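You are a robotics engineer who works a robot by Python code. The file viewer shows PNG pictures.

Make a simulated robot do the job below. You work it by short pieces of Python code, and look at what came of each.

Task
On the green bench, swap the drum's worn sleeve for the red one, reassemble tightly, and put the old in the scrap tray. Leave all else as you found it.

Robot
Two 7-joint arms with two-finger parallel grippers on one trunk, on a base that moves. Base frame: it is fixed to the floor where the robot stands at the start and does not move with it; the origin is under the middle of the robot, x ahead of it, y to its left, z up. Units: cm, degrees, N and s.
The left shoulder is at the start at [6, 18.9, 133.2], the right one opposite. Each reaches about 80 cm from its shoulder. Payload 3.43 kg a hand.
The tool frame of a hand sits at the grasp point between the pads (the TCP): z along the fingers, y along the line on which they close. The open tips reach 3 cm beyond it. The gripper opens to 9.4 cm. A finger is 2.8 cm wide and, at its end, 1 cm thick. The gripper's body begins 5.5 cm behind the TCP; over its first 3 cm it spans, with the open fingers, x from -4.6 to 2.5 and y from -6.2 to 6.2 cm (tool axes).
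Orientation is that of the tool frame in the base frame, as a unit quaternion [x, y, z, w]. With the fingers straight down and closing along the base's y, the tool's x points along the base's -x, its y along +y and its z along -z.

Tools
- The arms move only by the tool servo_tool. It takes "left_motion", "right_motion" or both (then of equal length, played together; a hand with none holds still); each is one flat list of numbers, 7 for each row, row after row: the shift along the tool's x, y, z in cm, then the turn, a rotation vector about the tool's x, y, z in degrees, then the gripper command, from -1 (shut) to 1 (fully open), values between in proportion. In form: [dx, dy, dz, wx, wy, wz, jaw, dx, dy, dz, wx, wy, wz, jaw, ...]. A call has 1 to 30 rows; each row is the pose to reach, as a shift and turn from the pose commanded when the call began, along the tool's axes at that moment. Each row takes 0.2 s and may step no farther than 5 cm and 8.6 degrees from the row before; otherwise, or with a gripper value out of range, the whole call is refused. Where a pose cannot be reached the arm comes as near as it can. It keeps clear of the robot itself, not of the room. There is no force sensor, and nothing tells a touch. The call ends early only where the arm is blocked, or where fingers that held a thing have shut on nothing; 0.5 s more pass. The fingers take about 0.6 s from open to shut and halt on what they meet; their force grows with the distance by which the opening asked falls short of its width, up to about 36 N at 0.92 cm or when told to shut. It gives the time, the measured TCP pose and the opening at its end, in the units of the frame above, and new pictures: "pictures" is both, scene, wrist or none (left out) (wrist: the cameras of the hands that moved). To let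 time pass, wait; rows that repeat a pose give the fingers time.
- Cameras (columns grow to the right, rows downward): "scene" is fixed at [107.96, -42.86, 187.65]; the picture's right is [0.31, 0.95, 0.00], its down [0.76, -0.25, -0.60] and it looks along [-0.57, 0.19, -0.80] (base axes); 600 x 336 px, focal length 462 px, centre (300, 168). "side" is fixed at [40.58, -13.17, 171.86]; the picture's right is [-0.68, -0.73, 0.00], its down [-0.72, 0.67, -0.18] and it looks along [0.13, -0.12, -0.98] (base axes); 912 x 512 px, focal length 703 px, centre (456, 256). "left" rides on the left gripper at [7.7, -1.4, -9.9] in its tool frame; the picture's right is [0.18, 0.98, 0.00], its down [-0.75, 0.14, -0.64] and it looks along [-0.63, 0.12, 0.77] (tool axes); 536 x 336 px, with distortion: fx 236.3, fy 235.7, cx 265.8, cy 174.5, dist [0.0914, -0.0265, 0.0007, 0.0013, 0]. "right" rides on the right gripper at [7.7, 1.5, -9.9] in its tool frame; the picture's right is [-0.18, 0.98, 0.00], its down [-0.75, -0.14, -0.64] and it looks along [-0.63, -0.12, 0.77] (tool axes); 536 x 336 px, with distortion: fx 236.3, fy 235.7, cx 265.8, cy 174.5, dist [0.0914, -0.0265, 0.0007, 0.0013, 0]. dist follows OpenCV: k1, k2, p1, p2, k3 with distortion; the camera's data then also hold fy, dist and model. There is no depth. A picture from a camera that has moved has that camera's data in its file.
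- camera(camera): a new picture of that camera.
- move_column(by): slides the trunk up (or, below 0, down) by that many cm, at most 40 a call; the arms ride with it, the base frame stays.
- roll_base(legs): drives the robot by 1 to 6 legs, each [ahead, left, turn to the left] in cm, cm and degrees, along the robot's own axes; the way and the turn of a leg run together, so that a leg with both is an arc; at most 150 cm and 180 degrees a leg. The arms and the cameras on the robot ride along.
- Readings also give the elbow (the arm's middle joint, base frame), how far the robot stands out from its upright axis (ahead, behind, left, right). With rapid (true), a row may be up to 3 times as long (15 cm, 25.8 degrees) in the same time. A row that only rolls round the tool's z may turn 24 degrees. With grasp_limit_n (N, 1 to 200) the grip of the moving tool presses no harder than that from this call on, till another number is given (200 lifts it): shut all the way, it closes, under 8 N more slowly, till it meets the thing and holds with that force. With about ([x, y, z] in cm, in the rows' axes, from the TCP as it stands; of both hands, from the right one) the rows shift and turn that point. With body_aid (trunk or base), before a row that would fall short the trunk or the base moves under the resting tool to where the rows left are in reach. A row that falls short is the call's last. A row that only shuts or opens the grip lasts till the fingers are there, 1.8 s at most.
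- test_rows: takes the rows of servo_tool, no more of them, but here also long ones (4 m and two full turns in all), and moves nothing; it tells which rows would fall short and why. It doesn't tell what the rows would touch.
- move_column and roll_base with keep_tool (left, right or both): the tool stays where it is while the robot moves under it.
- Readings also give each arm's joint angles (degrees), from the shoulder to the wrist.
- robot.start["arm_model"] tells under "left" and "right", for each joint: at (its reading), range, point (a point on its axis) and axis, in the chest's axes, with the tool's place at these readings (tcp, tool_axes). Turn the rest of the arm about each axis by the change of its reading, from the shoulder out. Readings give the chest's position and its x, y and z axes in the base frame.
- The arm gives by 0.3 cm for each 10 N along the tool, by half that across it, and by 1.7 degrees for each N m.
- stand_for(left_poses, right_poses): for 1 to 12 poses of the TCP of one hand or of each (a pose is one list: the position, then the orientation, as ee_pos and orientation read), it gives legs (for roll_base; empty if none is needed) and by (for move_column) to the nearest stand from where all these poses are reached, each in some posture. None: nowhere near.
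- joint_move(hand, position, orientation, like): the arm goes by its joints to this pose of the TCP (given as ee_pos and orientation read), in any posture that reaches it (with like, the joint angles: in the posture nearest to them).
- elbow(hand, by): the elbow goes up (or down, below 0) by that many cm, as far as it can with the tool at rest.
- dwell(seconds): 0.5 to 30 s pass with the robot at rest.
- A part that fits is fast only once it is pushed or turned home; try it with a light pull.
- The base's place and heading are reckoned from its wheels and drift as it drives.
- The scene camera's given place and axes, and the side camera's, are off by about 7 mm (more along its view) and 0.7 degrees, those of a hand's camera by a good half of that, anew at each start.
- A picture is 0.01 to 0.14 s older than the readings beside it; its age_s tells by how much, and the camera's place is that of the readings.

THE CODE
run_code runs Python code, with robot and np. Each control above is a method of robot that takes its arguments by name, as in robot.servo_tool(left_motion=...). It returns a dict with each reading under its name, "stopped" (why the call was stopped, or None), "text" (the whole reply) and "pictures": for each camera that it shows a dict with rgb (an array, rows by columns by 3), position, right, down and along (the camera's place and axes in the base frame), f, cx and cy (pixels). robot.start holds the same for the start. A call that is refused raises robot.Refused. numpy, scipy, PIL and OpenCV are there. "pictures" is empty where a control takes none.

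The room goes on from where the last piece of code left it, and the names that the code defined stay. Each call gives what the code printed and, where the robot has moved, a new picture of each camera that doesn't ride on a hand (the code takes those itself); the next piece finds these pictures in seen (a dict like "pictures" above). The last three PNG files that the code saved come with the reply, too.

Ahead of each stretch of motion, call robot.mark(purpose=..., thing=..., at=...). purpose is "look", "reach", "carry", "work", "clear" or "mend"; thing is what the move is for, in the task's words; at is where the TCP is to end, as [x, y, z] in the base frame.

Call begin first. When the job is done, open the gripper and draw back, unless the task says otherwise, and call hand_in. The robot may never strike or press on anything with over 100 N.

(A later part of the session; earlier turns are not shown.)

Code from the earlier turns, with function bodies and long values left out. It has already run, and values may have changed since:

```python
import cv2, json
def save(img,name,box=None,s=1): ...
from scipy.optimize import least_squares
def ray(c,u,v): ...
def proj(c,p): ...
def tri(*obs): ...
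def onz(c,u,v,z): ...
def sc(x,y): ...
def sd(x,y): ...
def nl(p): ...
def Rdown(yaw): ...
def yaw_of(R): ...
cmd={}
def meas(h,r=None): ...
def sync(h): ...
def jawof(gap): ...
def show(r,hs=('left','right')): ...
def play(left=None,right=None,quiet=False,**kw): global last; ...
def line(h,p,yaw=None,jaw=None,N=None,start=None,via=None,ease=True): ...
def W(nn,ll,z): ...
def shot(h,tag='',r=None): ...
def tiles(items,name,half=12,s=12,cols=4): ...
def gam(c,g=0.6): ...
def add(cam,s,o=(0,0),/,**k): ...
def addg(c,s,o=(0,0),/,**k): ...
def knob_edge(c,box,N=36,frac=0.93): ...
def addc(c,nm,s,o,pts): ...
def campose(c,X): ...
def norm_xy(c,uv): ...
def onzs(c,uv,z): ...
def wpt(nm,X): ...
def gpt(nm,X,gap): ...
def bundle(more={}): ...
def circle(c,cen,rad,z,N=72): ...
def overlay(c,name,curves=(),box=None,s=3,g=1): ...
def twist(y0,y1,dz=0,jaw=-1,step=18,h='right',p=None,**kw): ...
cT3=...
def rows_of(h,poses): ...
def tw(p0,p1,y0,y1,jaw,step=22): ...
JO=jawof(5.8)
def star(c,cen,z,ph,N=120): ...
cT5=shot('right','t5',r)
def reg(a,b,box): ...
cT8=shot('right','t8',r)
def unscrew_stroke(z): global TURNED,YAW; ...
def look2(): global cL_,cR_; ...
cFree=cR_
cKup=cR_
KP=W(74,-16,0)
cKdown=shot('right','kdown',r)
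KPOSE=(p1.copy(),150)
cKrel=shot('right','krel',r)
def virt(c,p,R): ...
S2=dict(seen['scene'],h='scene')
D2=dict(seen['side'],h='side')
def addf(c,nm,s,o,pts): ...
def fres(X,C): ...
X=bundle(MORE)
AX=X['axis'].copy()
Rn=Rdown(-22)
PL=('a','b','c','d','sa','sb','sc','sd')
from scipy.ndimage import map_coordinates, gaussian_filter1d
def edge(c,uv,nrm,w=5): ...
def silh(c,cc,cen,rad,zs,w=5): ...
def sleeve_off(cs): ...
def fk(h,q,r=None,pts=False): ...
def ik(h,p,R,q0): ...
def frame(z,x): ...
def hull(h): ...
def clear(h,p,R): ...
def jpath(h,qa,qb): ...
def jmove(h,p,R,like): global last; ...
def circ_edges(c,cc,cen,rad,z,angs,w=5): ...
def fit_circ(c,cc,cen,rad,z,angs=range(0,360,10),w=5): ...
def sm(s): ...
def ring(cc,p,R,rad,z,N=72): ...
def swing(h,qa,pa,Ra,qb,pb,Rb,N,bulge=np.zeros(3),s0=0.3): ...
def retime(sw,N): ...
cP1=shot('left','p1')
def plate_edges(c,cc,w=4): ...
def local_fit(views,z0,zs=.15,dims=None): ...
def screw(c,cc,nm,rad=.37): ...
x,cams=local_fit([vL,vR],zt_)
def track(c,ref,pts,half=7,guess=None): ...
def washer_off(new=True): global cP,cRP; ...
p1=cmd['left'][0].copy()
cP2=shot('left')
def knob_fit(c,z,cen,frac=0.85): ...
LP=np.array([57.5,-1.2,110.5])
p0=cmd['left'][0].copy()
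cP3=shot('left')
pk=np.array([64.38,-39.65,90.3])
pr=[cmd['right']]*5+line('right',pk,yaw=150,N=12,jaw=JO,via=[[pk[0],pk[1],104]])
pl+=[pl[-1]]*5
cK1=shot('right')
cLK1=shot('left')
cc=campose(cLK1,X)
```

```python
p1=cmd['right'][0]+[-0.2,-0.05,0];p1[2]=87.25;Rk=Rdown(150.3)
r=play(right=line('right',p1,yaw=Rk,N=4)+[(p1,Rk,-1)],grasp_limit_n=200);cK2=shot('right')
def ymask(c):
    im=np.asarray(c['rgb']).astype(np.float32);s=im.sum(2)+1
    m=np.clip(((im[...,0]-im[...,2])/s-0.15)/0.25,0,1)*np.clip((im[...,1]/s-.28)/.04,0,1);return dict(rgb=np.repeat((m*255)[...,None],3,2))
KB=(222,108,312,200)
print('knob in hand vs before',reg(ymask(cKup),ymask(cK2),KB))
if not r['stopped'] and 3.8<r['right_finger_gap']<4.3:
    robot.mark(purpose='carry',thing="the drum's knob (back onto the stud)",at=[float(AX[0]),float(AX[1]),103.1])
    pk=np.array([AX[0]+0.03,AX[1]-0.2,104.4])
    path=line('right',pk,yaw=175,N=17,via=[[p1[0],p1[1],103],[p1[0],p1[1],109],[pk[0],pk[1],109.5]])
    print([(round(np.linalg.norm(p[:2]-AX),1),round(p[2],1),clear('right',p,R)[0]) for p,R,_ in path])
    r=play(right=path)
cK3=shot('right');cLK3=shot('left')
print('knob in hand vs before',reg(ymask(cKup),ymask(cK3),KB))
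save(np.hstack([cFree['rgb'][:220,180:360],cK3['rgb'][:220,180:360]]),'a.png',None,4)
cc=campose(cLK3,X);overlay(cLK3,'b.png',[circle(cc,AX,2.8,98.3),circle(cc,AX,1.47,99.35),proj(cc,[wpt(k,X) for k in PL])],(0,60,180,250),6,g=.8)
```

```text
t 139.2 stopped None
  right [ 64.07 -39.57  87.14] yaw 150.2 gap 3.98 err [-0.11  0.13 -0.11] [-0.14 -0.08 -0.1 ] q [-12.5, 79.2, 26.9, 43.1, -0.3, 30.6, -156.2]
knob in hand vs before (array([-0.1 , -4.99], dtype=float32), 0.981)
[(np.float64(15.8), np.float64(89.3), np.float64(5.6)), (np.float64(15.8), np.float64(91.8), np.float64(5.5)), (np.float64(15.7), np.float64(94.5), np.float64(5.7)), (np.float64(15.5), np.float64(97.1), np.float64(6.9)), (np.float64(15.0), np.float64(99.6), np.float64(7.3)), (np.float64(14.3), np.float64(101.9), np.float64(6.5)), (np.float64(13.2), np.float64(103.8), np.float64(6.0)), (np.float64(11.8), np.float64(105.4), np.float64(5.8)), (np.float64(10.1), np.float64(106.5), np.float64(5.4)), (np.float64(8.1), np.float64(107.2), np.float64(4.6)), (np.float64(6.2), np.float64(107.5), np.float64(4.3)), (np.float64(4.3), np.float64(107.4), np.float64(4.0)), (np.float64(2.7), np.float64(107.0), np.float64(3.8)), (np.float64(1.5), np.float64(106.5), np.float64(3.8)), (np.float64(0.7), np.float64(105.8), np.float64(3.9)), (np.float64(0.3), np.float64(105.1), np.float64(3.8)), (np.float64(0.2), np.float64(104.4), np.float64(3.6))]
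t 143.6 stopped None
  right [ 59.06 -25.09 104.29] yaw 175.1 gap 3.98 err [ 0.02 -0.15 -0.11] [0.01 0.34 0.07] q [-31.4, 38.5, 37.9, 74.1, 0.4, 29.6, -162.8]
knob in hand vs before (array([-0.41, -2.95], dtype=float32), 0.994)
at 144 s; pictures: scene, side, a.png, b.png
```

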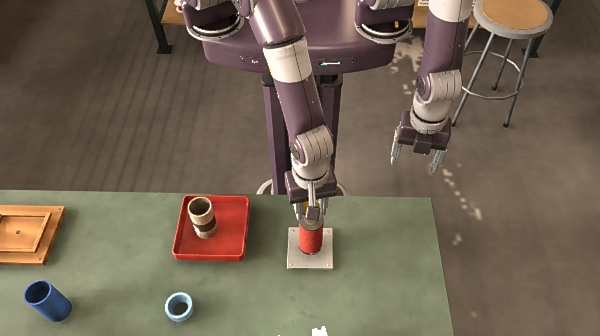

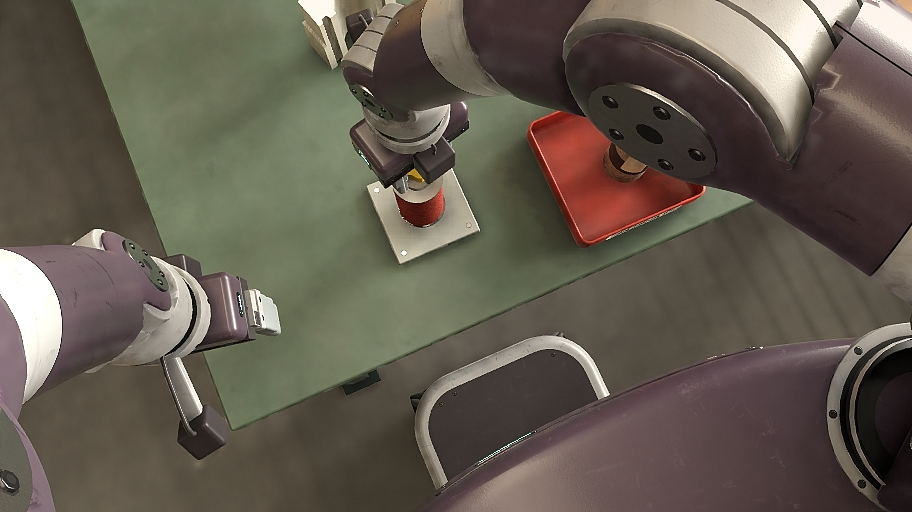

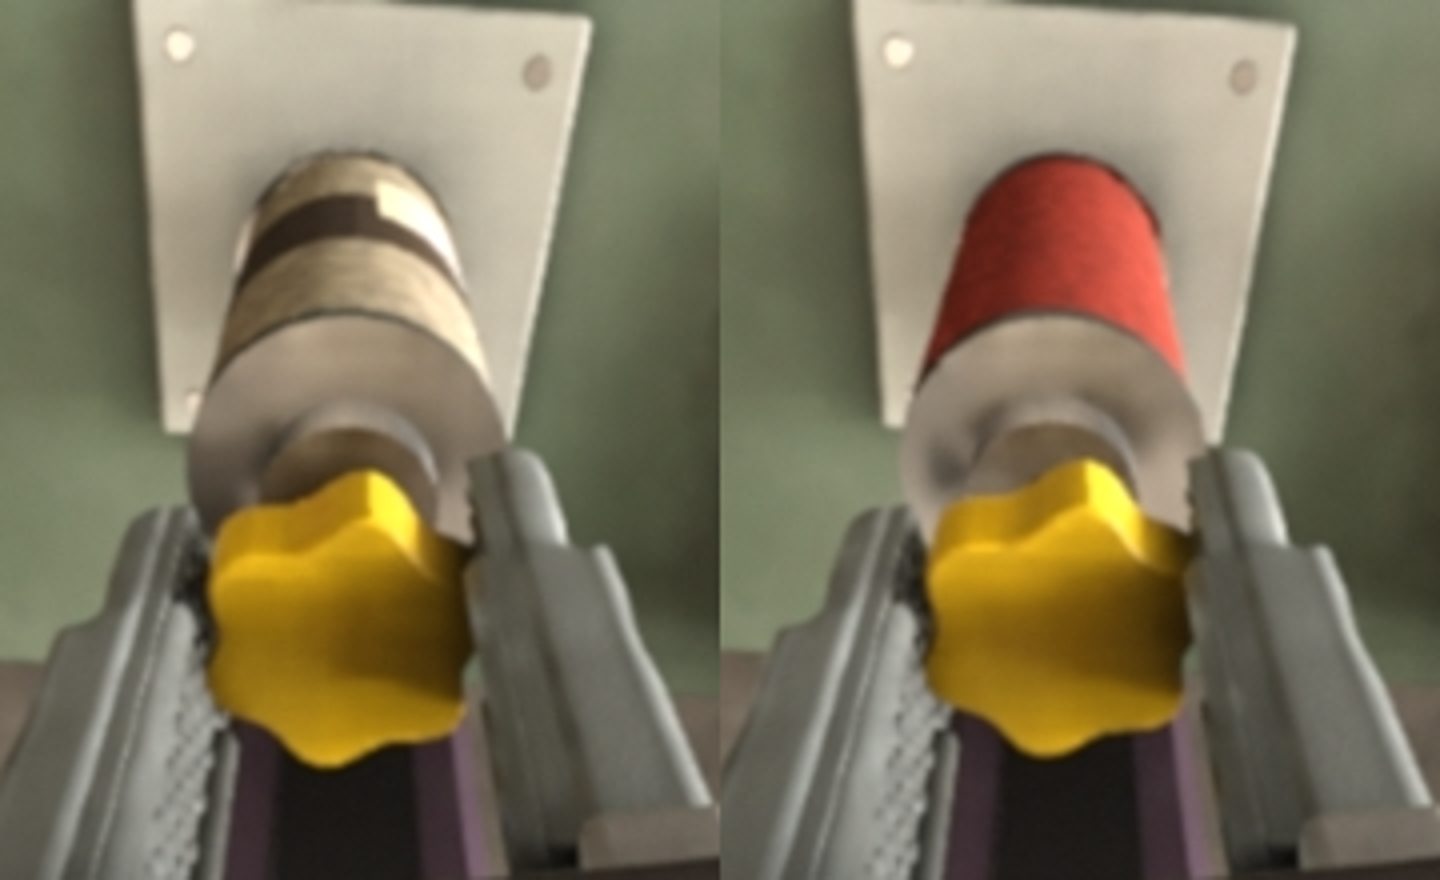

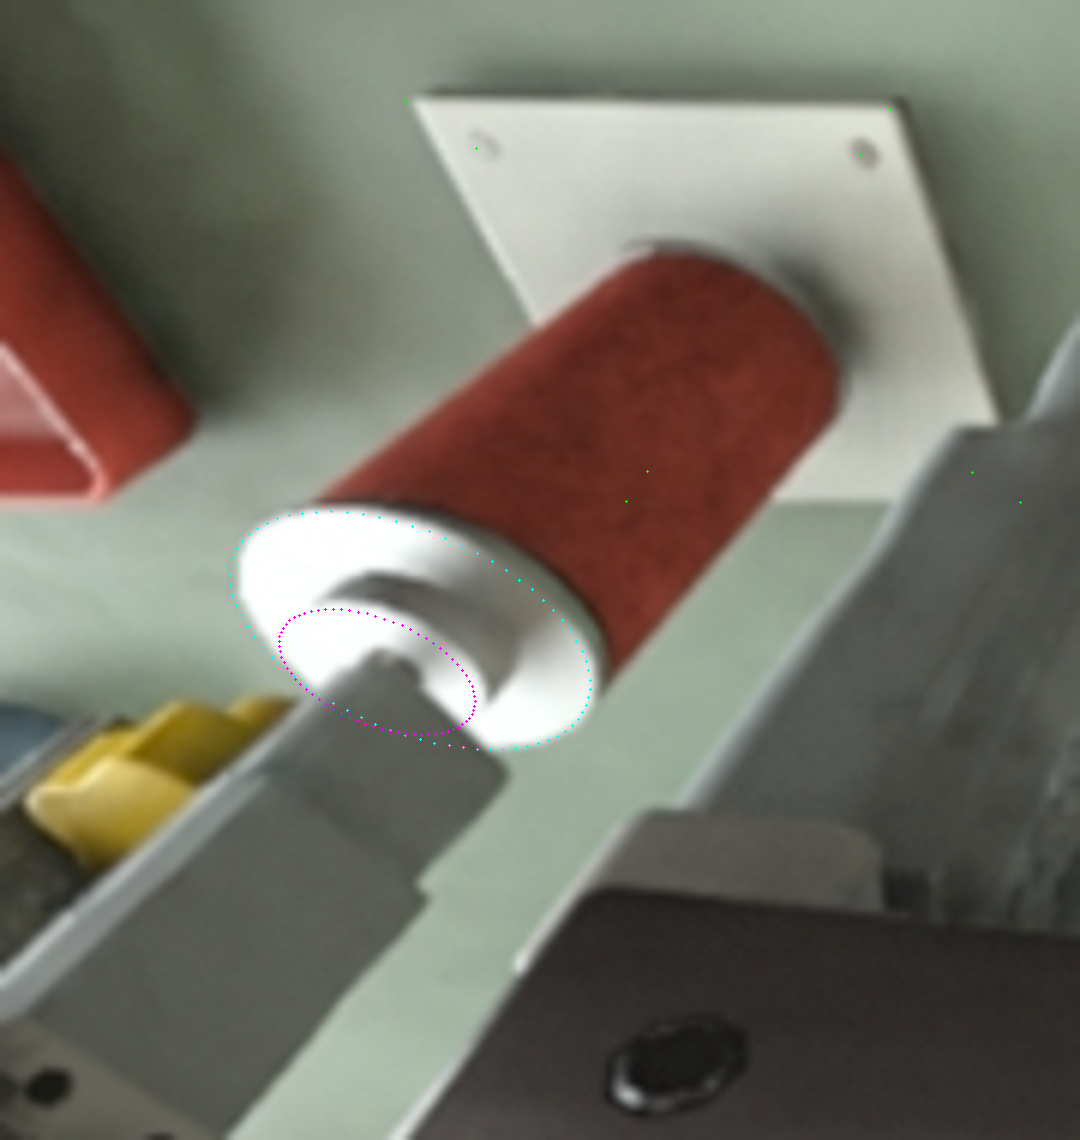

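```python
print(reg(cK2,cK3,(235,125,295,195)),reg(cKup,cK3,(235,125,295,195)),reg(cKdown,cK2,(235,110,295,195)))
def starpt(cen,z,ph,a):
    a=np.radians(a);rr=X['knob'][1]+X['knob'][2]*np.cos(6*(a-np.radians(ph)));return np.array([cen[0]+rr*np.cos(a),cen[1]+rr*np.sin(a),z])
def star_edges(c,cc,cen,z,ph,angs,w=4):
    out=[]
    for a in angs:
        p=proj(cc,[starpt(cen,z,ph,a),starpt(cen,z,ph,a+1)]);tg=p[1]-p[0];tg/=np.linalg.norm(tg);out.append(edge(c,p[0],[-tg[1],tg[0]],w)[0])
    return np.array(out)
def star_res(cc,uv,cen,z,ph):
    p,s=onzs(cc,uv,z);d=p[:,:2]-cen;a=np.arctan2(d[:,1],d[:,0]);return (np.hypot(*d.T)-X['knob'][1]-X['knob'][2]*np.cos(6*(a-np.radians(ph))))*cc['f']/s
ptsK=[('sc',130+403/4,22/4),('sd',130+716/4,47/4),('b',130+385/4,377/4)]
ptsT=[('sc',130+371/4,67/4),('sd',130+738/4,93/4),('b',130+358/4,455/4),('d',130+796/4,39/4)]
def knob_view(c,ztop,ph,cen0=None):
    cc=campose(c,{c['h']:X[c['h']]})
    v=dict(c=c,pts=track(c,cT3,ptsT,half=6),fix=[(circ_edges(c,cc,AX,2.8,98.3,list(range(-95,-72,5))+list(range(45,80,5)),4),2.8,98.3),(circ_edges(c,cc,AX,2.8,97.9,range(-50,20,8),2.5),2.8,97.9)])
    v['fix']=v['fix'][:1]
    x,cams=local_fit([v],ztop);cc=cams[0]
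    y=np.r_[c['tcp'][:2] if cen0 is None else cen0,ph]
    for w in (6,3):
        uv=star_edges(c,cc,y[:2],ztop,y[2],range(115,240,4),w)
        y=least_squares(lambda y:star_res(cc,uv,y[:2],ztop,y[2]),y,loss='soft_l1').x
    print('  knob off',y[:2]-AX,'ph',y[2],'tcp off',c['tcp'][:2]+x[3:5]-AX,'silh',silh(c,cc,AX,2.74,[93,95,96.5])[1][:,1]);return v,uv,y,cc
for c,T in ((cT3,284),(cT5,608),(cT8,932)): knob_view(c,101.9+T/360*.15,(11.4+T)%60)
knob_view(cFree,102.95,(11.4+1580)%60)
vK,uvK,yK,ccK=knob_view(cK3,103.85,(11.4+1580)%60,AX+[.25,-.3])
overlay(cK3,'a.png',[star(ccK,yK[:2],103.85,yK[2]),circle(ccK,AX,2.8,98.3),circle(ccK,AX,1.47,99.35),uvK],(200,60,330,205),7,g=.8)
cc=campose(cLK3,X)
vLK=dict(c=cLK3,pts=[('sa',484/6,60+146/6),('sb',865/6,60+152/6),('a',411/6,60+97/6),('b',895/6,60+104/6)],fix=[(circ_edges(cLK3,cc,AX,2.8,98.3,list(range(150,230,8))+list(range(-20,30,8)),3),2.82,98.3)])
x,cams=local_fit([vLK],103.85);ccLK=cams[0]
overlay(cLK3,'b.png',[star(ccLK,yK[:2],103.85,yK[2]),circle(ccLK,AX,2.8,98.3),circle(ccLK,AX,1.47,99.35),circle(ccLK,yK[:2],1.3,101.3)],(0,130,110,230),10,g=.8)
```

```text
(array([ 16.73, -16.75], dtype=float32), 0.842) (array([ 0.3 , -2.25], dtype=float32), 0.964) (array([ 0.09, -2.56], dtype=float32), 0.982)
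Traceback (most recent call last):
  File "code67", line 24, in <module>
    for c,T in ((cT3,284),(cT5,608),(cT8,932)): knob_view(c,101.9+T/360*.15,(11.4+T)%60)
                                                ~~~~~~~~~^^^^^^^^^^^^^^^^^^^^^^^^^^^^^^^
  File "code67", line 18, in knob_view
    x,cams=local_fit([v],ztop);cc=cams[0]
           ~~~~~~~~~^^^^^^^^^^
  File "code60", line 29, in local_fit
    s=least_squares(f,np.r_[0,0,z0,np.zeros(6*nv)],loss='soft_l1');sd=np.sqrt(np.diag(np.linalg.inv(s.jac.T@s.jac)))
                                                                                      ~~~~~~~~~~~~~^^^^^^^^^^^^^^^
numpy.linalg.LinAlgError: Singular matrix
at 144 s; pictures: none, as the robot has not moved
```

```python
def cam_fit(v):
    c=v['c']
    def cam(x): return campose(c,{c['h']:X[c['h']],'n%d'%id(c):x})
    def f(x):
        cc=cam(x);r=[x/([.1]*3+[.15]*3)]
        for nm,u,w in v['pts']: r.append((proj(cc,wpt(nm,X))[0]-[u,w])/.4)
        for uv,rad,z in v['fix']:
            p,s=onzs(cc,uv,z);r.append((np.hypot(*(p[:,:2]-AX).T)-rad)*cc['f']/s)
        return np.concatenate(r)
    s=least_squares(f,np.zeros(6),loss='soft_l1');print('cam',s.x,'n',len(v['pts']),'rms %.2f'%np.sqrt(np.mean(s.fun**2)));return s.x,cam(s.x)
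def dark_ring(c,cc,rad,z,angs,w=3):
    out=[];im=np.asarray(c['rgb']).astype(float)[...,0]
    for a in np.radians(angs):
        u=np.array([np.cos(a),np.sin(a)]);p=proj(cc,[[*(AX+rad*u),z],[*(AX+(rad+.1)*u),z]]);d=(p[1]-p[0])/np.linalg.norm(p[1]-p[0])
        q=p[0]+np.arange(-w,w,.1)[:,None]*d;out.append(q[np.argmin(gaussian_filter1d(map_coordinates(im,[q[:,1]-.5,q[:,0]-.5],order=1),4,mode='nearest'))])
    return np.array(out)
def knob_view(c,ztop,ph,cen0=None):
    cc=campose(c,{c['h']:X[c['h']]})
    v=dict(c=c,pts=track(c,cT3,ptsT,half=6),fix=[(dark_ring(c,cc,2.8,98.1,range(-60,40,7)),2.8,98.1)])
    x,cc=cam_fit(v)
    y=np.r_[c['tcp'][:2] if cen0 is None else cen0,ph]
    for w in (6,3):
        uv=star_edges(c,cc,y[:2],ztop,y[2],range(115,240,4),w)
        y=least_squares(lambda y:star_res(cc,uv,y[:2],ztop,y[2]),y,loss='soft_l1').x
    print('  knob off',y[:2]-AX,'ph',y[2],'tcp off',c['tcp'][:2]+x[:2]-AX,'silh',silh(c,cc,AX,2.74,[93,95,96.5])[1][:,1]);return v,uv,y,cc
for c,T in ((cT3,284),(cT5,608),(cT8,932)): knob_view(c,101.9+T/360*.15,(11.4+T)%60)
knob_view(cFree,102.95,(11.4+1580)%60)
vK,uvK,yK,ccK=knob_view(cK3,103.85,(11.4+1580)%60,AX+[.25,-.3])
overlay(cK3,'a.png',[star(ccK,yK[:2],103.85,yK[2]),circle(ccK,AX,2.8,98.3),circle(ccK,AX,1.47,99.35),uvK],(200,60,330,205),7,g=.8)
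cc=campose(cLK3,X)
vLK=dict(c=cLK3,pts=[('sa',484/6,60+146/6),('sb',865/6,60+152/6),('a',411/6,60+97/6),('b',895/6,60+104/6)],fix=[(circ_edges(cLK3,cc,AX,2.8,98.3,list(range(150,230,8))+list(range(-20,30,8)),3),2.82,98.3)])
x,ccLK=cam_fit(vLK)
overlay(cLK3,'b.png',[star(ccLK,yK[:2],103.85,yK[2]),circle(ccLK,AX,2.8,98.3),circle(ccLK,AX,1.47,99.35),circle(ccLK,yK[:2],1.3,101.3)],(0,130,110,230),10,g=.8)
```

```text
cam [ 0.06  0.01 -0.06  0.28  0.25 -0.05] n 4 rms 0.82
  knob off [ 0.1  -0.04] ph 57.310724169107274 tcp off [ 0.15 -0.11] silh [ 0.02 -0.12 -0.02]
cam [-0.04 -0.14 -0.01  0.26  0.16 -0.04] n 4 rms 0.83
  knob off [ 0.11 -0.03] ph 21.950126175141747 tcp off [-0.03 -0.3 ] silh [ 0.01 -0.12 -0.02]
cam [ 0.12 -0.06 -0.11  0.19  0.17 -0.1 ] n 4 rms 0.71
  knob off [ 0.09 -0.05] ph 42.772289797241164 tcp off [ 0.04 -0.11] silh [ 0.01 -0.13 -0.02]
cam [ 0.04 -0.05 -0.1   0.15  0.14 -0.04] n 4 rms 0.78
  knob off [-0.13  0.03] ph 34.7128151240319 tcp off [-0.08 -0.01] silh [ 0.04 -0.07  0.01]
cam [ 0.05 -0.09 -0.09  0.32  0.06  0.04] n 4 rms 0.84
  knob off [ 0.33 -0.33] ph 35.45932694323391 tcp off [ 0.09 -0.44] silh [-0.02 -0.14 -0.01]
cam [-0.01 -0.08  0.03 -0.09 -0.06 -0.03] n 4 rms 0.40
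at 144 s; pictures: a.png, b.png
```

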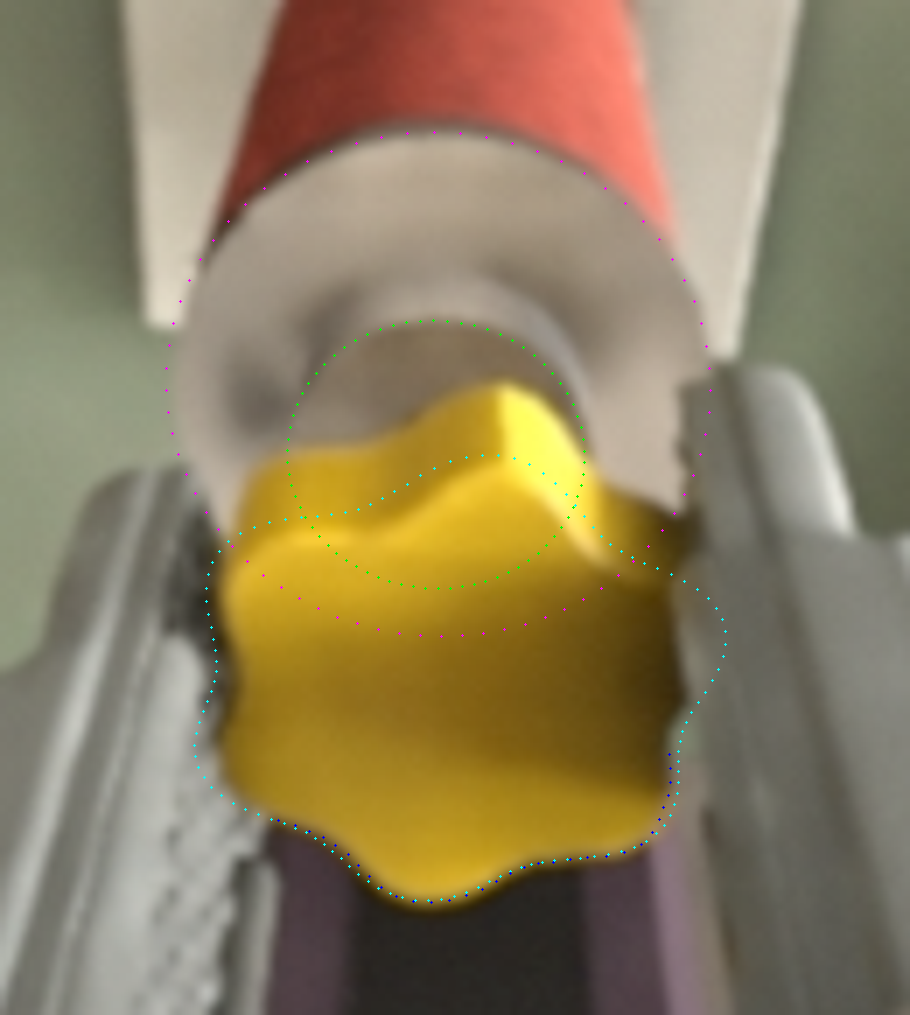

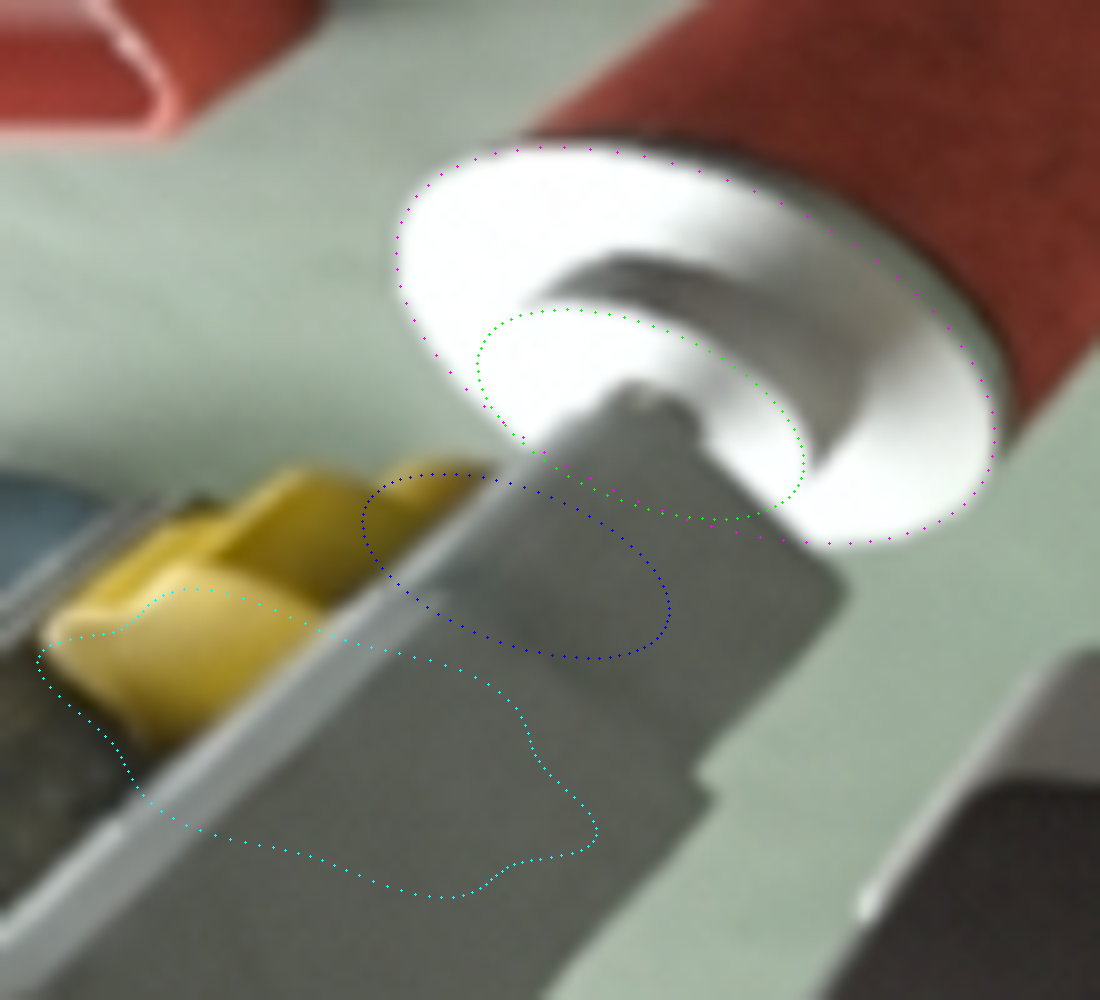

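```python
uvLK=np.array([(45,640),(185,562),(250,577),(320,606),(125,712),(80,672),(120,608)])/10+(0,130)
BIAS=np.array([0.10,-0.04])
def knob_off(c,cl):
    z0=c['tcp'][2]-0.5
    v,uv,y,cc=knob_view(c,z0,35.5,c['tcp'][:2]+[.2,.1])
    sh=np.zeros(2)
    if cl is not cLK3:
        g=proj(ccLK,c['tcp'])[0]-proj(ccLK,cK3['tcp'])[0]
        A=ymask(cLK3)['rgb'][...,0].astype(np.float32);B_=ymask(cl)['rgb'][...,0].astype(np.float32)
        M=np.array([[1,0,g[0]],[0,1,165+g[1]]],np.float32);_,M=cv2.findTransformECC(A[165:215,0:60],B_,M,cv2.MOTION_AFFINE,(3,100,1e-6),None,3)
        uvl=np.c_[uvLK-[.5,165.5],np.ones(len(uvLK))]@M.T+.5
    else: uvl=uvLK
    c2=campose(cl,{'left':X['left']})
    _,c2=cam_fit(dict(c=cl,pts=track(cl,cLK3,vLK['pts']),fix=[(circ_edges(cl,c2,AX,2.8,98.3,list(range(150,230,8))+list(range(-20,30,8)),3),2.82,98.3)]))
    s=least_squares(lambda q:np.r_[star_res(cc,uv,AX+q[:2]+BIAS,q[2],q[3])*.5,star_res(c2,uvl,AX+q[:2],q[2],q[3]-3),(q[2]-z0)/.1],[0,0,z0,y[2]],loss='soft_l1')
    print('=> knob',s.x)
    overlay(c,'a.png',[star(cc,AX+BIAS,s.x[2],s.x[3]),circle(cc,AX,2.8,98.3)],(200,60,330,205),6,g=.8)
    overlay(cl,'b.png',[star(c2,AX,s.x[2],s.x[3]-3),circle(c2,AX,2.8,98.3),uvl],(0,130,110,230),8,g=.8)
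    return s.x
d=knob_off(cK3,cLK3)
assert abs(d[0])<.4 and abs(d[1])<.45
r=play(right=line('right',cmd['right'][0]+[-d[0]*.9,-d[1]*.9,103.2-d[2]],N=2,ease=False))
cK4=shot('right');cLK4=shot('left');d=knob_off(cK4,cLK4)
```

```text
cam [ 0.05 -0.09 -0.09  0.32  0.06  0.04] n 4 rms 0.84
  knob off [ 0.27 -0.32] ph 35.43376021387037 tcp off [ 0.09 -0.44] silh [-0.02 -0.14 -0.01]
cam [-0.01 -0.08  0.03 -0.09 -0.06 -0.03] n 4 rms 0.40
=> knob [  0.14  -0.24 103.73  36.16]
t 144.3 stopped None
  right [ 58.76 -24.66 103.9 ] yaw 175.1 gap 3.98 err [-0.16  0.06  0.03] [0.01 0.34 0.07] q [-31.9, 39.0, 38.2, 74.1, 0.4, 28.8, -162.3]
cam [ 0.1  -0.07 -0.18  0.32  0.04  0.04] n 4 rms 0.83
  knob off [ 0.14 -0.11] ph 35.120587200447915 tcp off [-0.15  0.01] silh [-0.03 -0.14 -0.04]
cam [-0.01 -0.07  0.04 -0.09 -0.06 -0.04] n 4 rms 0.70
=> knob [ -0.08  -0.02 103.26  35.71]
at 144 s; pictures: scene, side, a.png, b.png
```

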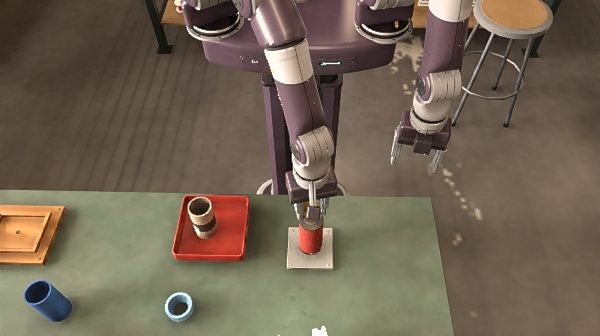

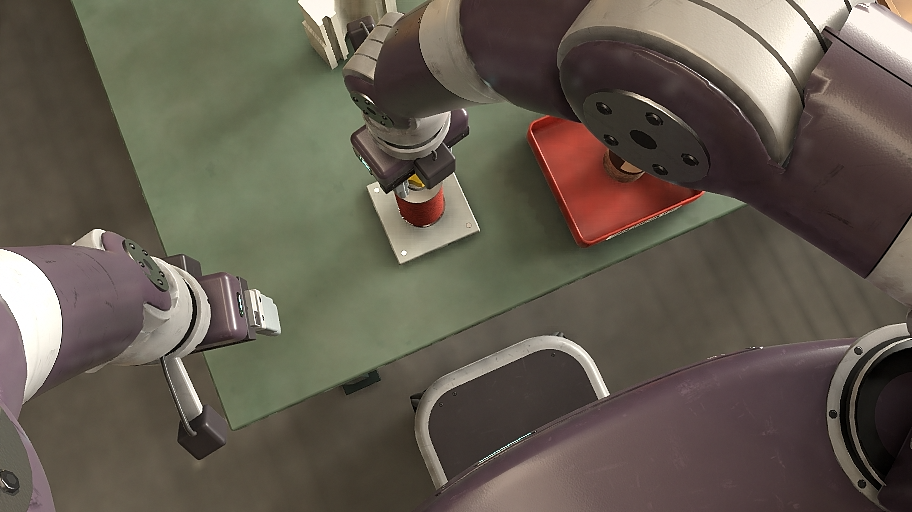

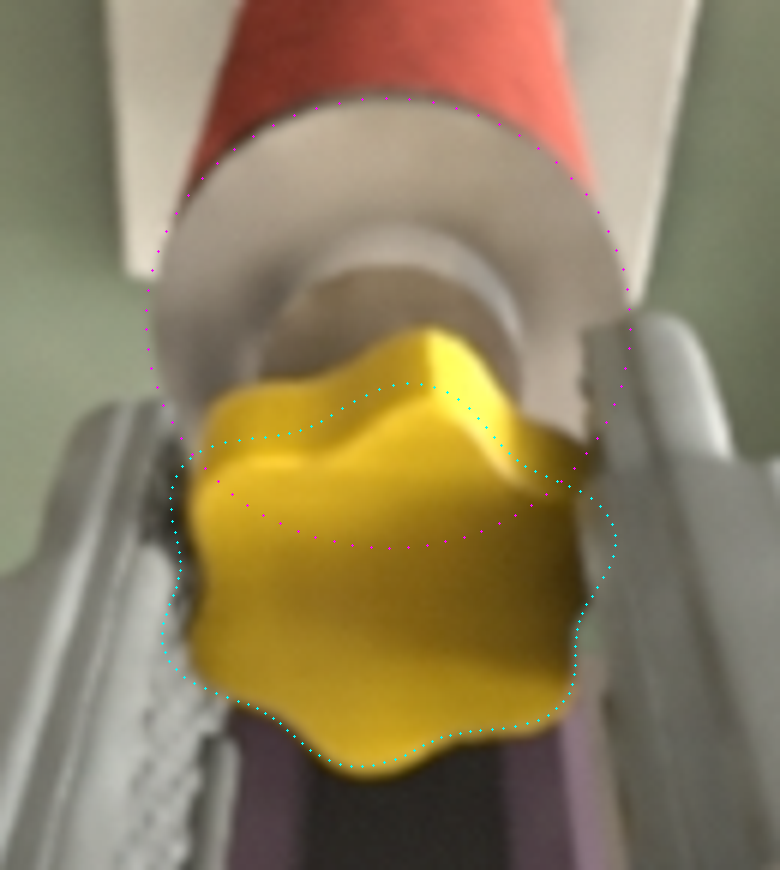

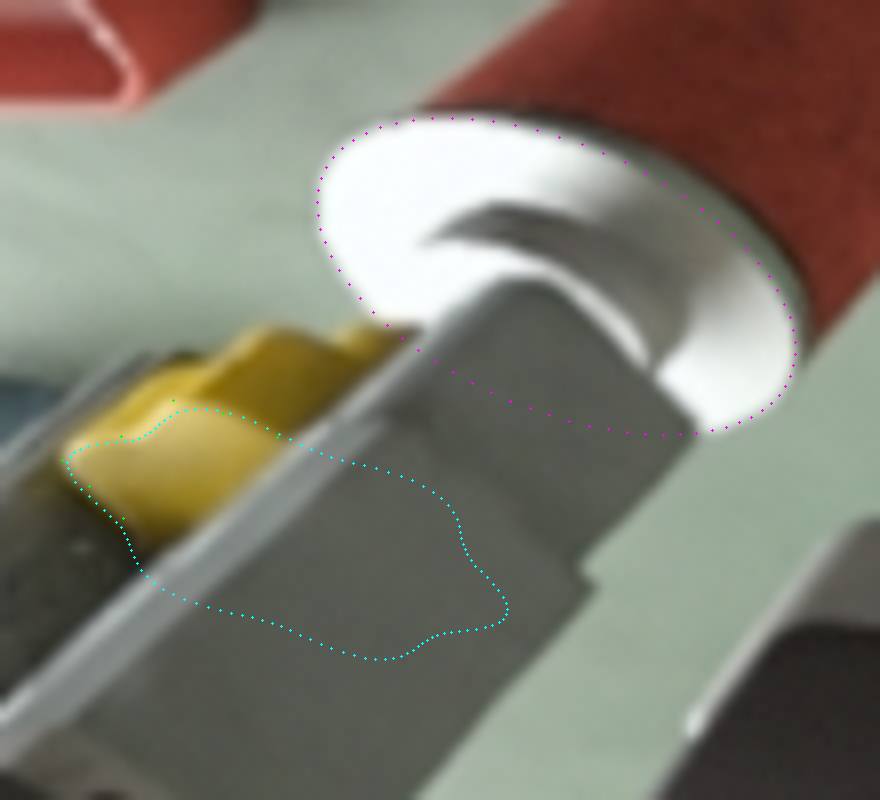

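```python
p1=cmd['right'][0]+[0.06,0.03,0];Rk=Rdown(175)
r=play(right=[(p1-[0,0,z],Rk,-1) for z in (.15,.35,.55,.75,.95)])
cK5=shot('right');cLK5=shot('left');d=knob_off(cK5,cLK5);print('slip',reg(ymask(cK4),ymask(cK5),KB))
```

```text
t 145.6 stopped None
  right [ 58.96 -24.73 103.1 ] yaw 175.1 gap 3.97 err [-0.02 -0.04  0.18] [-0.1   0.35  0.07] q [-31.9, 40.5, 38.1, 73.0, 0.1, 28.6, -162.1]
cam [ 0.06 -0.13 -0.08  0.32  0.1   0.03] n 4 rms 0.87
  knob off [ 0.12 -0.14] ph 35.14956747790363 tcp off [ 0.01 -0.12] silh [-0.02 -0.15 -0.03]
cam [ 0.01 -0.08  0.01 -0.08 -0.02 -0.03] n 4 rms 0.91
=> knob [ -0.02  -0.07 102.54  35.78]
slip (array([-0.24, -0.43], dtype=float32), 0.997)
at 146 s; pictures: scene, side, a.png, b.png
```

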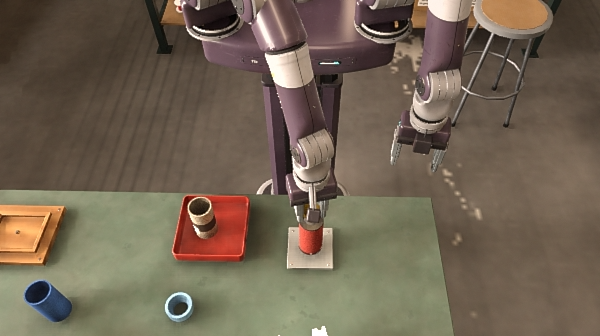

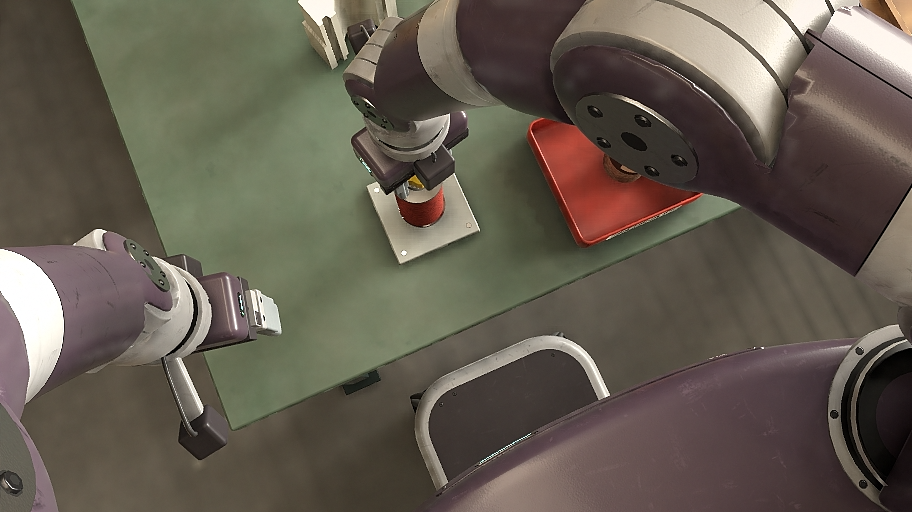

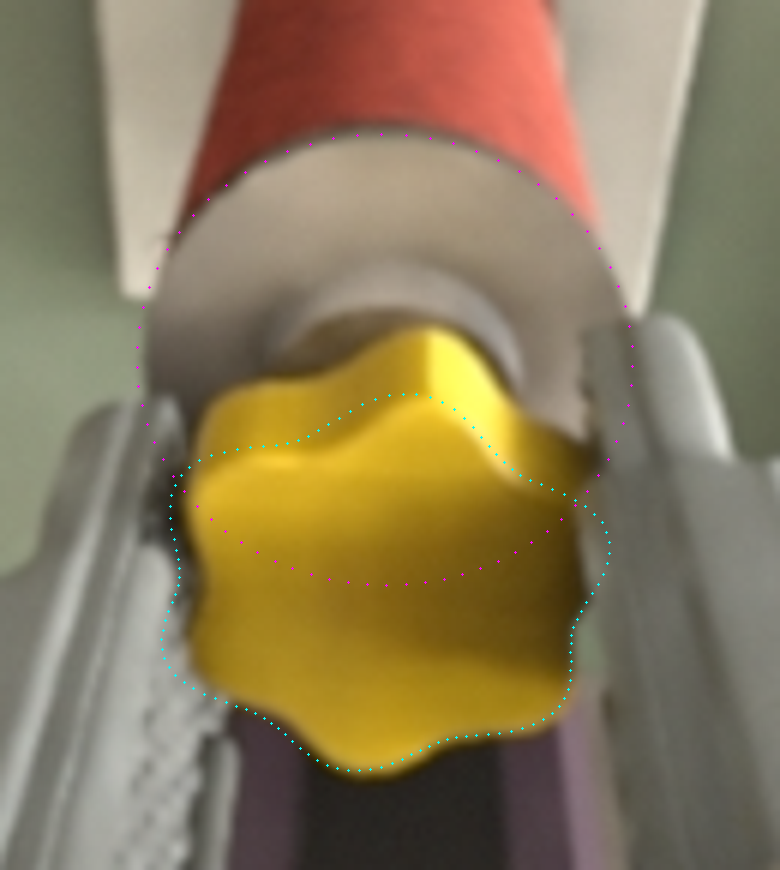

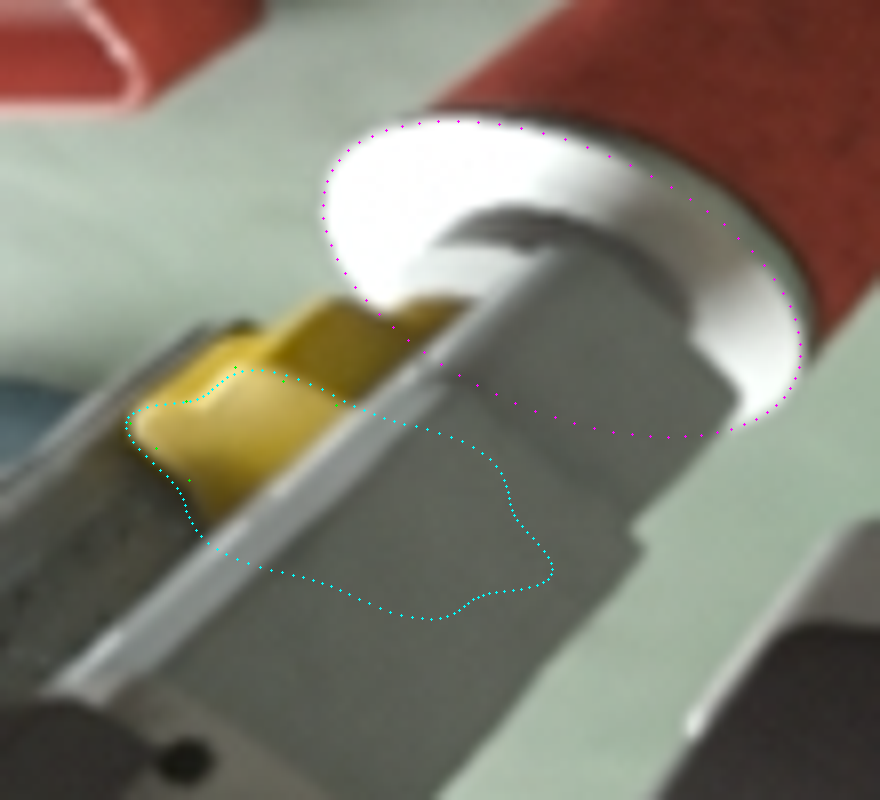

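```python
robot.mark(purpose='work',thing="the drum's knob (screw on and tighten)",at=[float(AX[0]),float(AX[1]),102.4])
YAW=175;DONE=0
e_=np.array([0.07,0,0]);pc=cmd['right'][0]+Rdown(YAW).apply(e_)
rows=[(p-R.apply(e_),R,j) for p,R,j in tw(pc,pc-[0,0,.16],YAW,YAW-324,-1,step=16)]
r=play(right=rows);YAW-=324;DONE+=324;z0=meas('right')[0][2];cA=shot('right');cLA=shot('left')
if not r['stopped']:
    p1=cmd['right'][0].copy()
    r=play(right=[(p1+[0,0,z],Rdown(YAW),-1) for z in (.3,.6)]);print('rise',meas('right')[0][2]-z0)
cB=shot('right');cLB=shot('left')
print(reg(cA,cB,(220,70,320,100)))
save(np.hstack([cA['rgb'][:220,180:360],cB['rgb'][:220,180:360]]),'a.png',None,3)
save(np.hstack([gam(cLA,.8)['rgb'][130:230,0:110],gam(cLB,.8)['rgb'][130:230,0:110]]),'b.png',None,6)
```

```text
t 150.2 stopped None
  right [ 58.97 -24.9  103.12] yaw -148.8 gap 3.97 err [-0.02 -0.17  0.36] [-0.03  0.11  0.21] q [-31.8, 41.3, 36.8, 73.9, 0.0, 28.1, 161.8]
t 150.8 stopped None
  right [ 58.97 -24.9  103.12] yaw -148.8 gap 3.97 err [-0.02 -0.17 -0.24] [-0.06  0.22  0.21] q [-31.9, 40.8, 37.0, 74.4, -0.1, 27.9, 162.0]
rise 0.0
(array([-0.06, -0.05], dtype=float32), 0.998)
at 151 s; pictures: scene, side, a.png, b.png
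```

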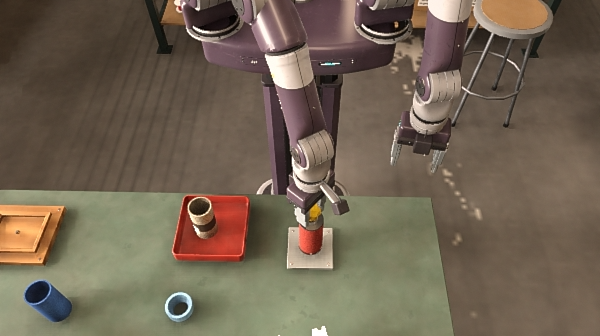

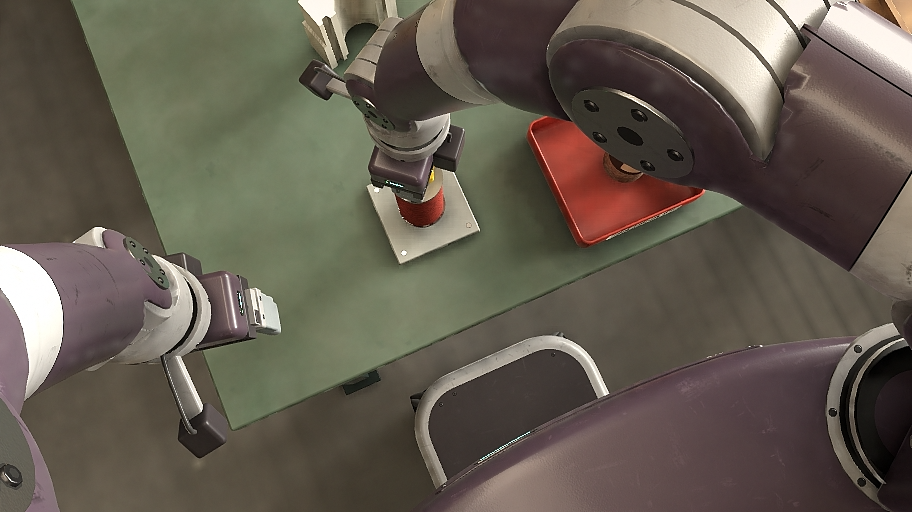

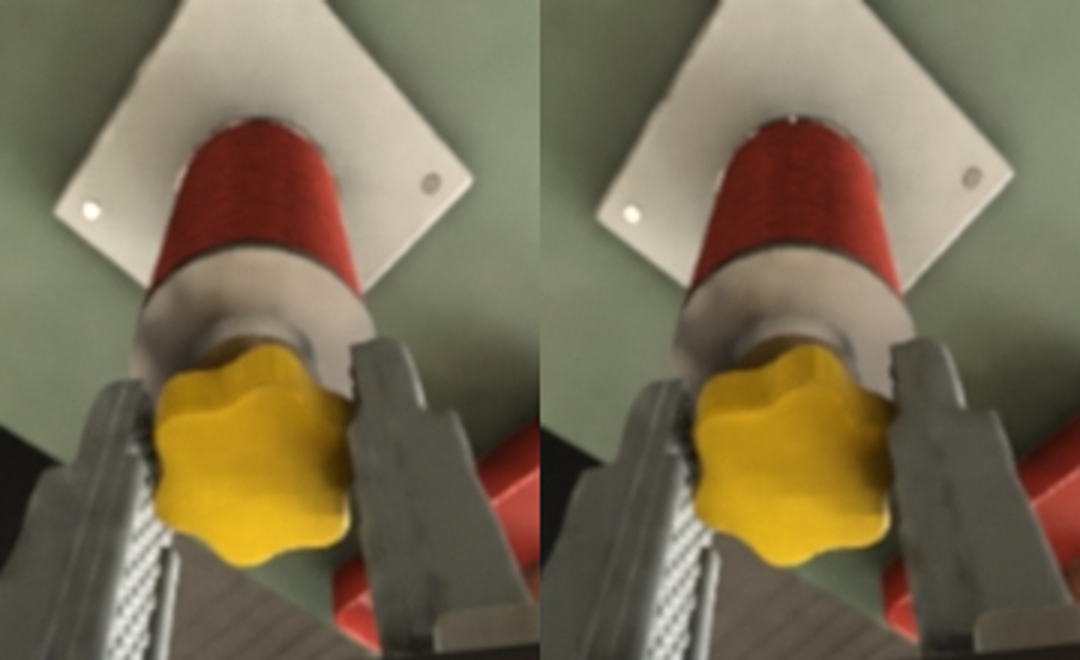

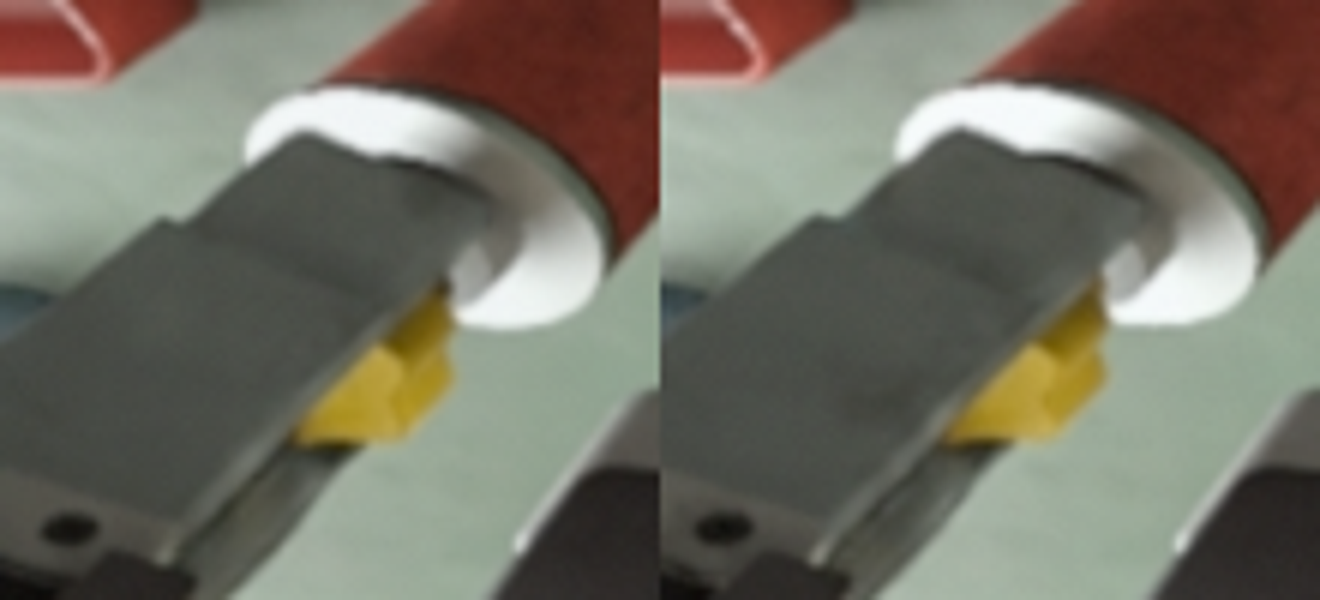

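```python
def phase(c,ztop,ph0=None):
    """the lobes' angle in the base frame, from the far outline"""
    cc=campose(c,{c['h']:X[c['h']]});yw=yaw_of(c['R']);ym=dict(c,rgb=ymask(c)['rgb']);best=None
    for ph in ((0,15,30,45) if ph0 is None else (ph0,)):
        y=np.r_[c['tcp'][:2],ph]
        for w in (6,4):
            uv=star_edges(ym,cc,y[:2],ztop,y[2],np.arange(yw-52,yw+53,3),w)
            s=least_squares(lambda y:star_res(cc,uv,y[:2],ztop,y[2]),y,loss='soft_l1');y=s.x
        if best is None or s.cost<best.cost: best=s
    return round(best.x[2]%60,1),round(best.cost,1)
def rewind(z,ang=324):
    global YAW,pS
    pS=np.array([59.03,-24.78,z]);p0=cmd['right'][0]
    r=play(right=[(pS,Rdown(YAW),-1),(pS,Rdown(YAW),JO)]+tw(pS,pS,YAW,YAW+ang,JO,step=23.5));YAW+=ang;return r
def screw_on(ang,close=True,step=20):
    global YAW,DONE
    p0=cmd['right'][0]
    rows=([(p0,Rdown(YAW),-1)] if close else [])+tw(p0,p0-[0,0,ang/360*.15+(.05 if close else 0)],YAW,YAW-ang,-1,step=step)
    r=play(right=rows);YAW-=ang;DONE+=ang
    c=shot('right');print('   DONE',DONE,'lobes',phase(c,max(101.9,102.56-DONE/360*.15)),'expected',(35.3-DONE)%60);return r
print(phase(cK5,102.54),phase(cB,102.42),(35.3-324)%60)
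for z in (102.9,102.76):
    r=rewind(z)
    if r['stopped']: break
    r=screw_on(324)
    if r['stopped']: break
cB=shot('right');cLB2=shot('left')
save(cB['rgb'][:220,180:360],'a.png',None,3)
save(np.hstack([gam(cLB,.8)['rgb'][130:230,0:110],gam(cLB2,.8)['rgb'][130:230,0:110]]),'b.png',None,6)
```

```text
(np.float64(38.8), np.float64(11.2)) (np.float64(6.8), np.float64(11.3)) 11.300000000000011
t 154.7 stopped None
  right [ 59.08 -24.71 102.84] yaw 175.4 gap 5.76 err [ 0.05  0.07 -0.06] [0.12 0.22 0.41] q [-31.8, 41.7, 36.2, 74.4, 0.6, 27.8, -162.8]
t 159.3 stopped None
  right [ 59.02 -24.88 102.66] yaw -149.0 gap 3.97 err [-0.01 -0.1  -0.06] [ 0.16  0.28 -0.04] q [-31.7, 42.5, 35.0, 75.2, 0.5, 27.6, 161.5]
   DONE 648 lobes (np.float64(46.6), np.float64(14.8)) expected 47.299999999999955
t 163.2 stopped None
  right [ 58.98 -24.8  102.76] yaw 175.3 gap 5.78 err [-0.05 -0.02  0.  ] [-0.11  0.12  0.3 ] q [-31.9, 42.5, 34.9, 75.3, -0.1, 27.4, -162.1]
t 167.5 stopped None
  right [ 58.96 -24.85 102.68] yaw -149.3 gap 3.99 err [-0.07 -0.07  0.11] [-0.25  0.05 -0.26] q [-31.9, 42.9, 34.4, 75.6, -0.2, 27.1, 162.6]
   DONE 972 lobes (np.float64(15.7), np.float64(10.2)) expected 23.299999999999955
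at 167 s; pictures: scene, side, a.png, b.png
```

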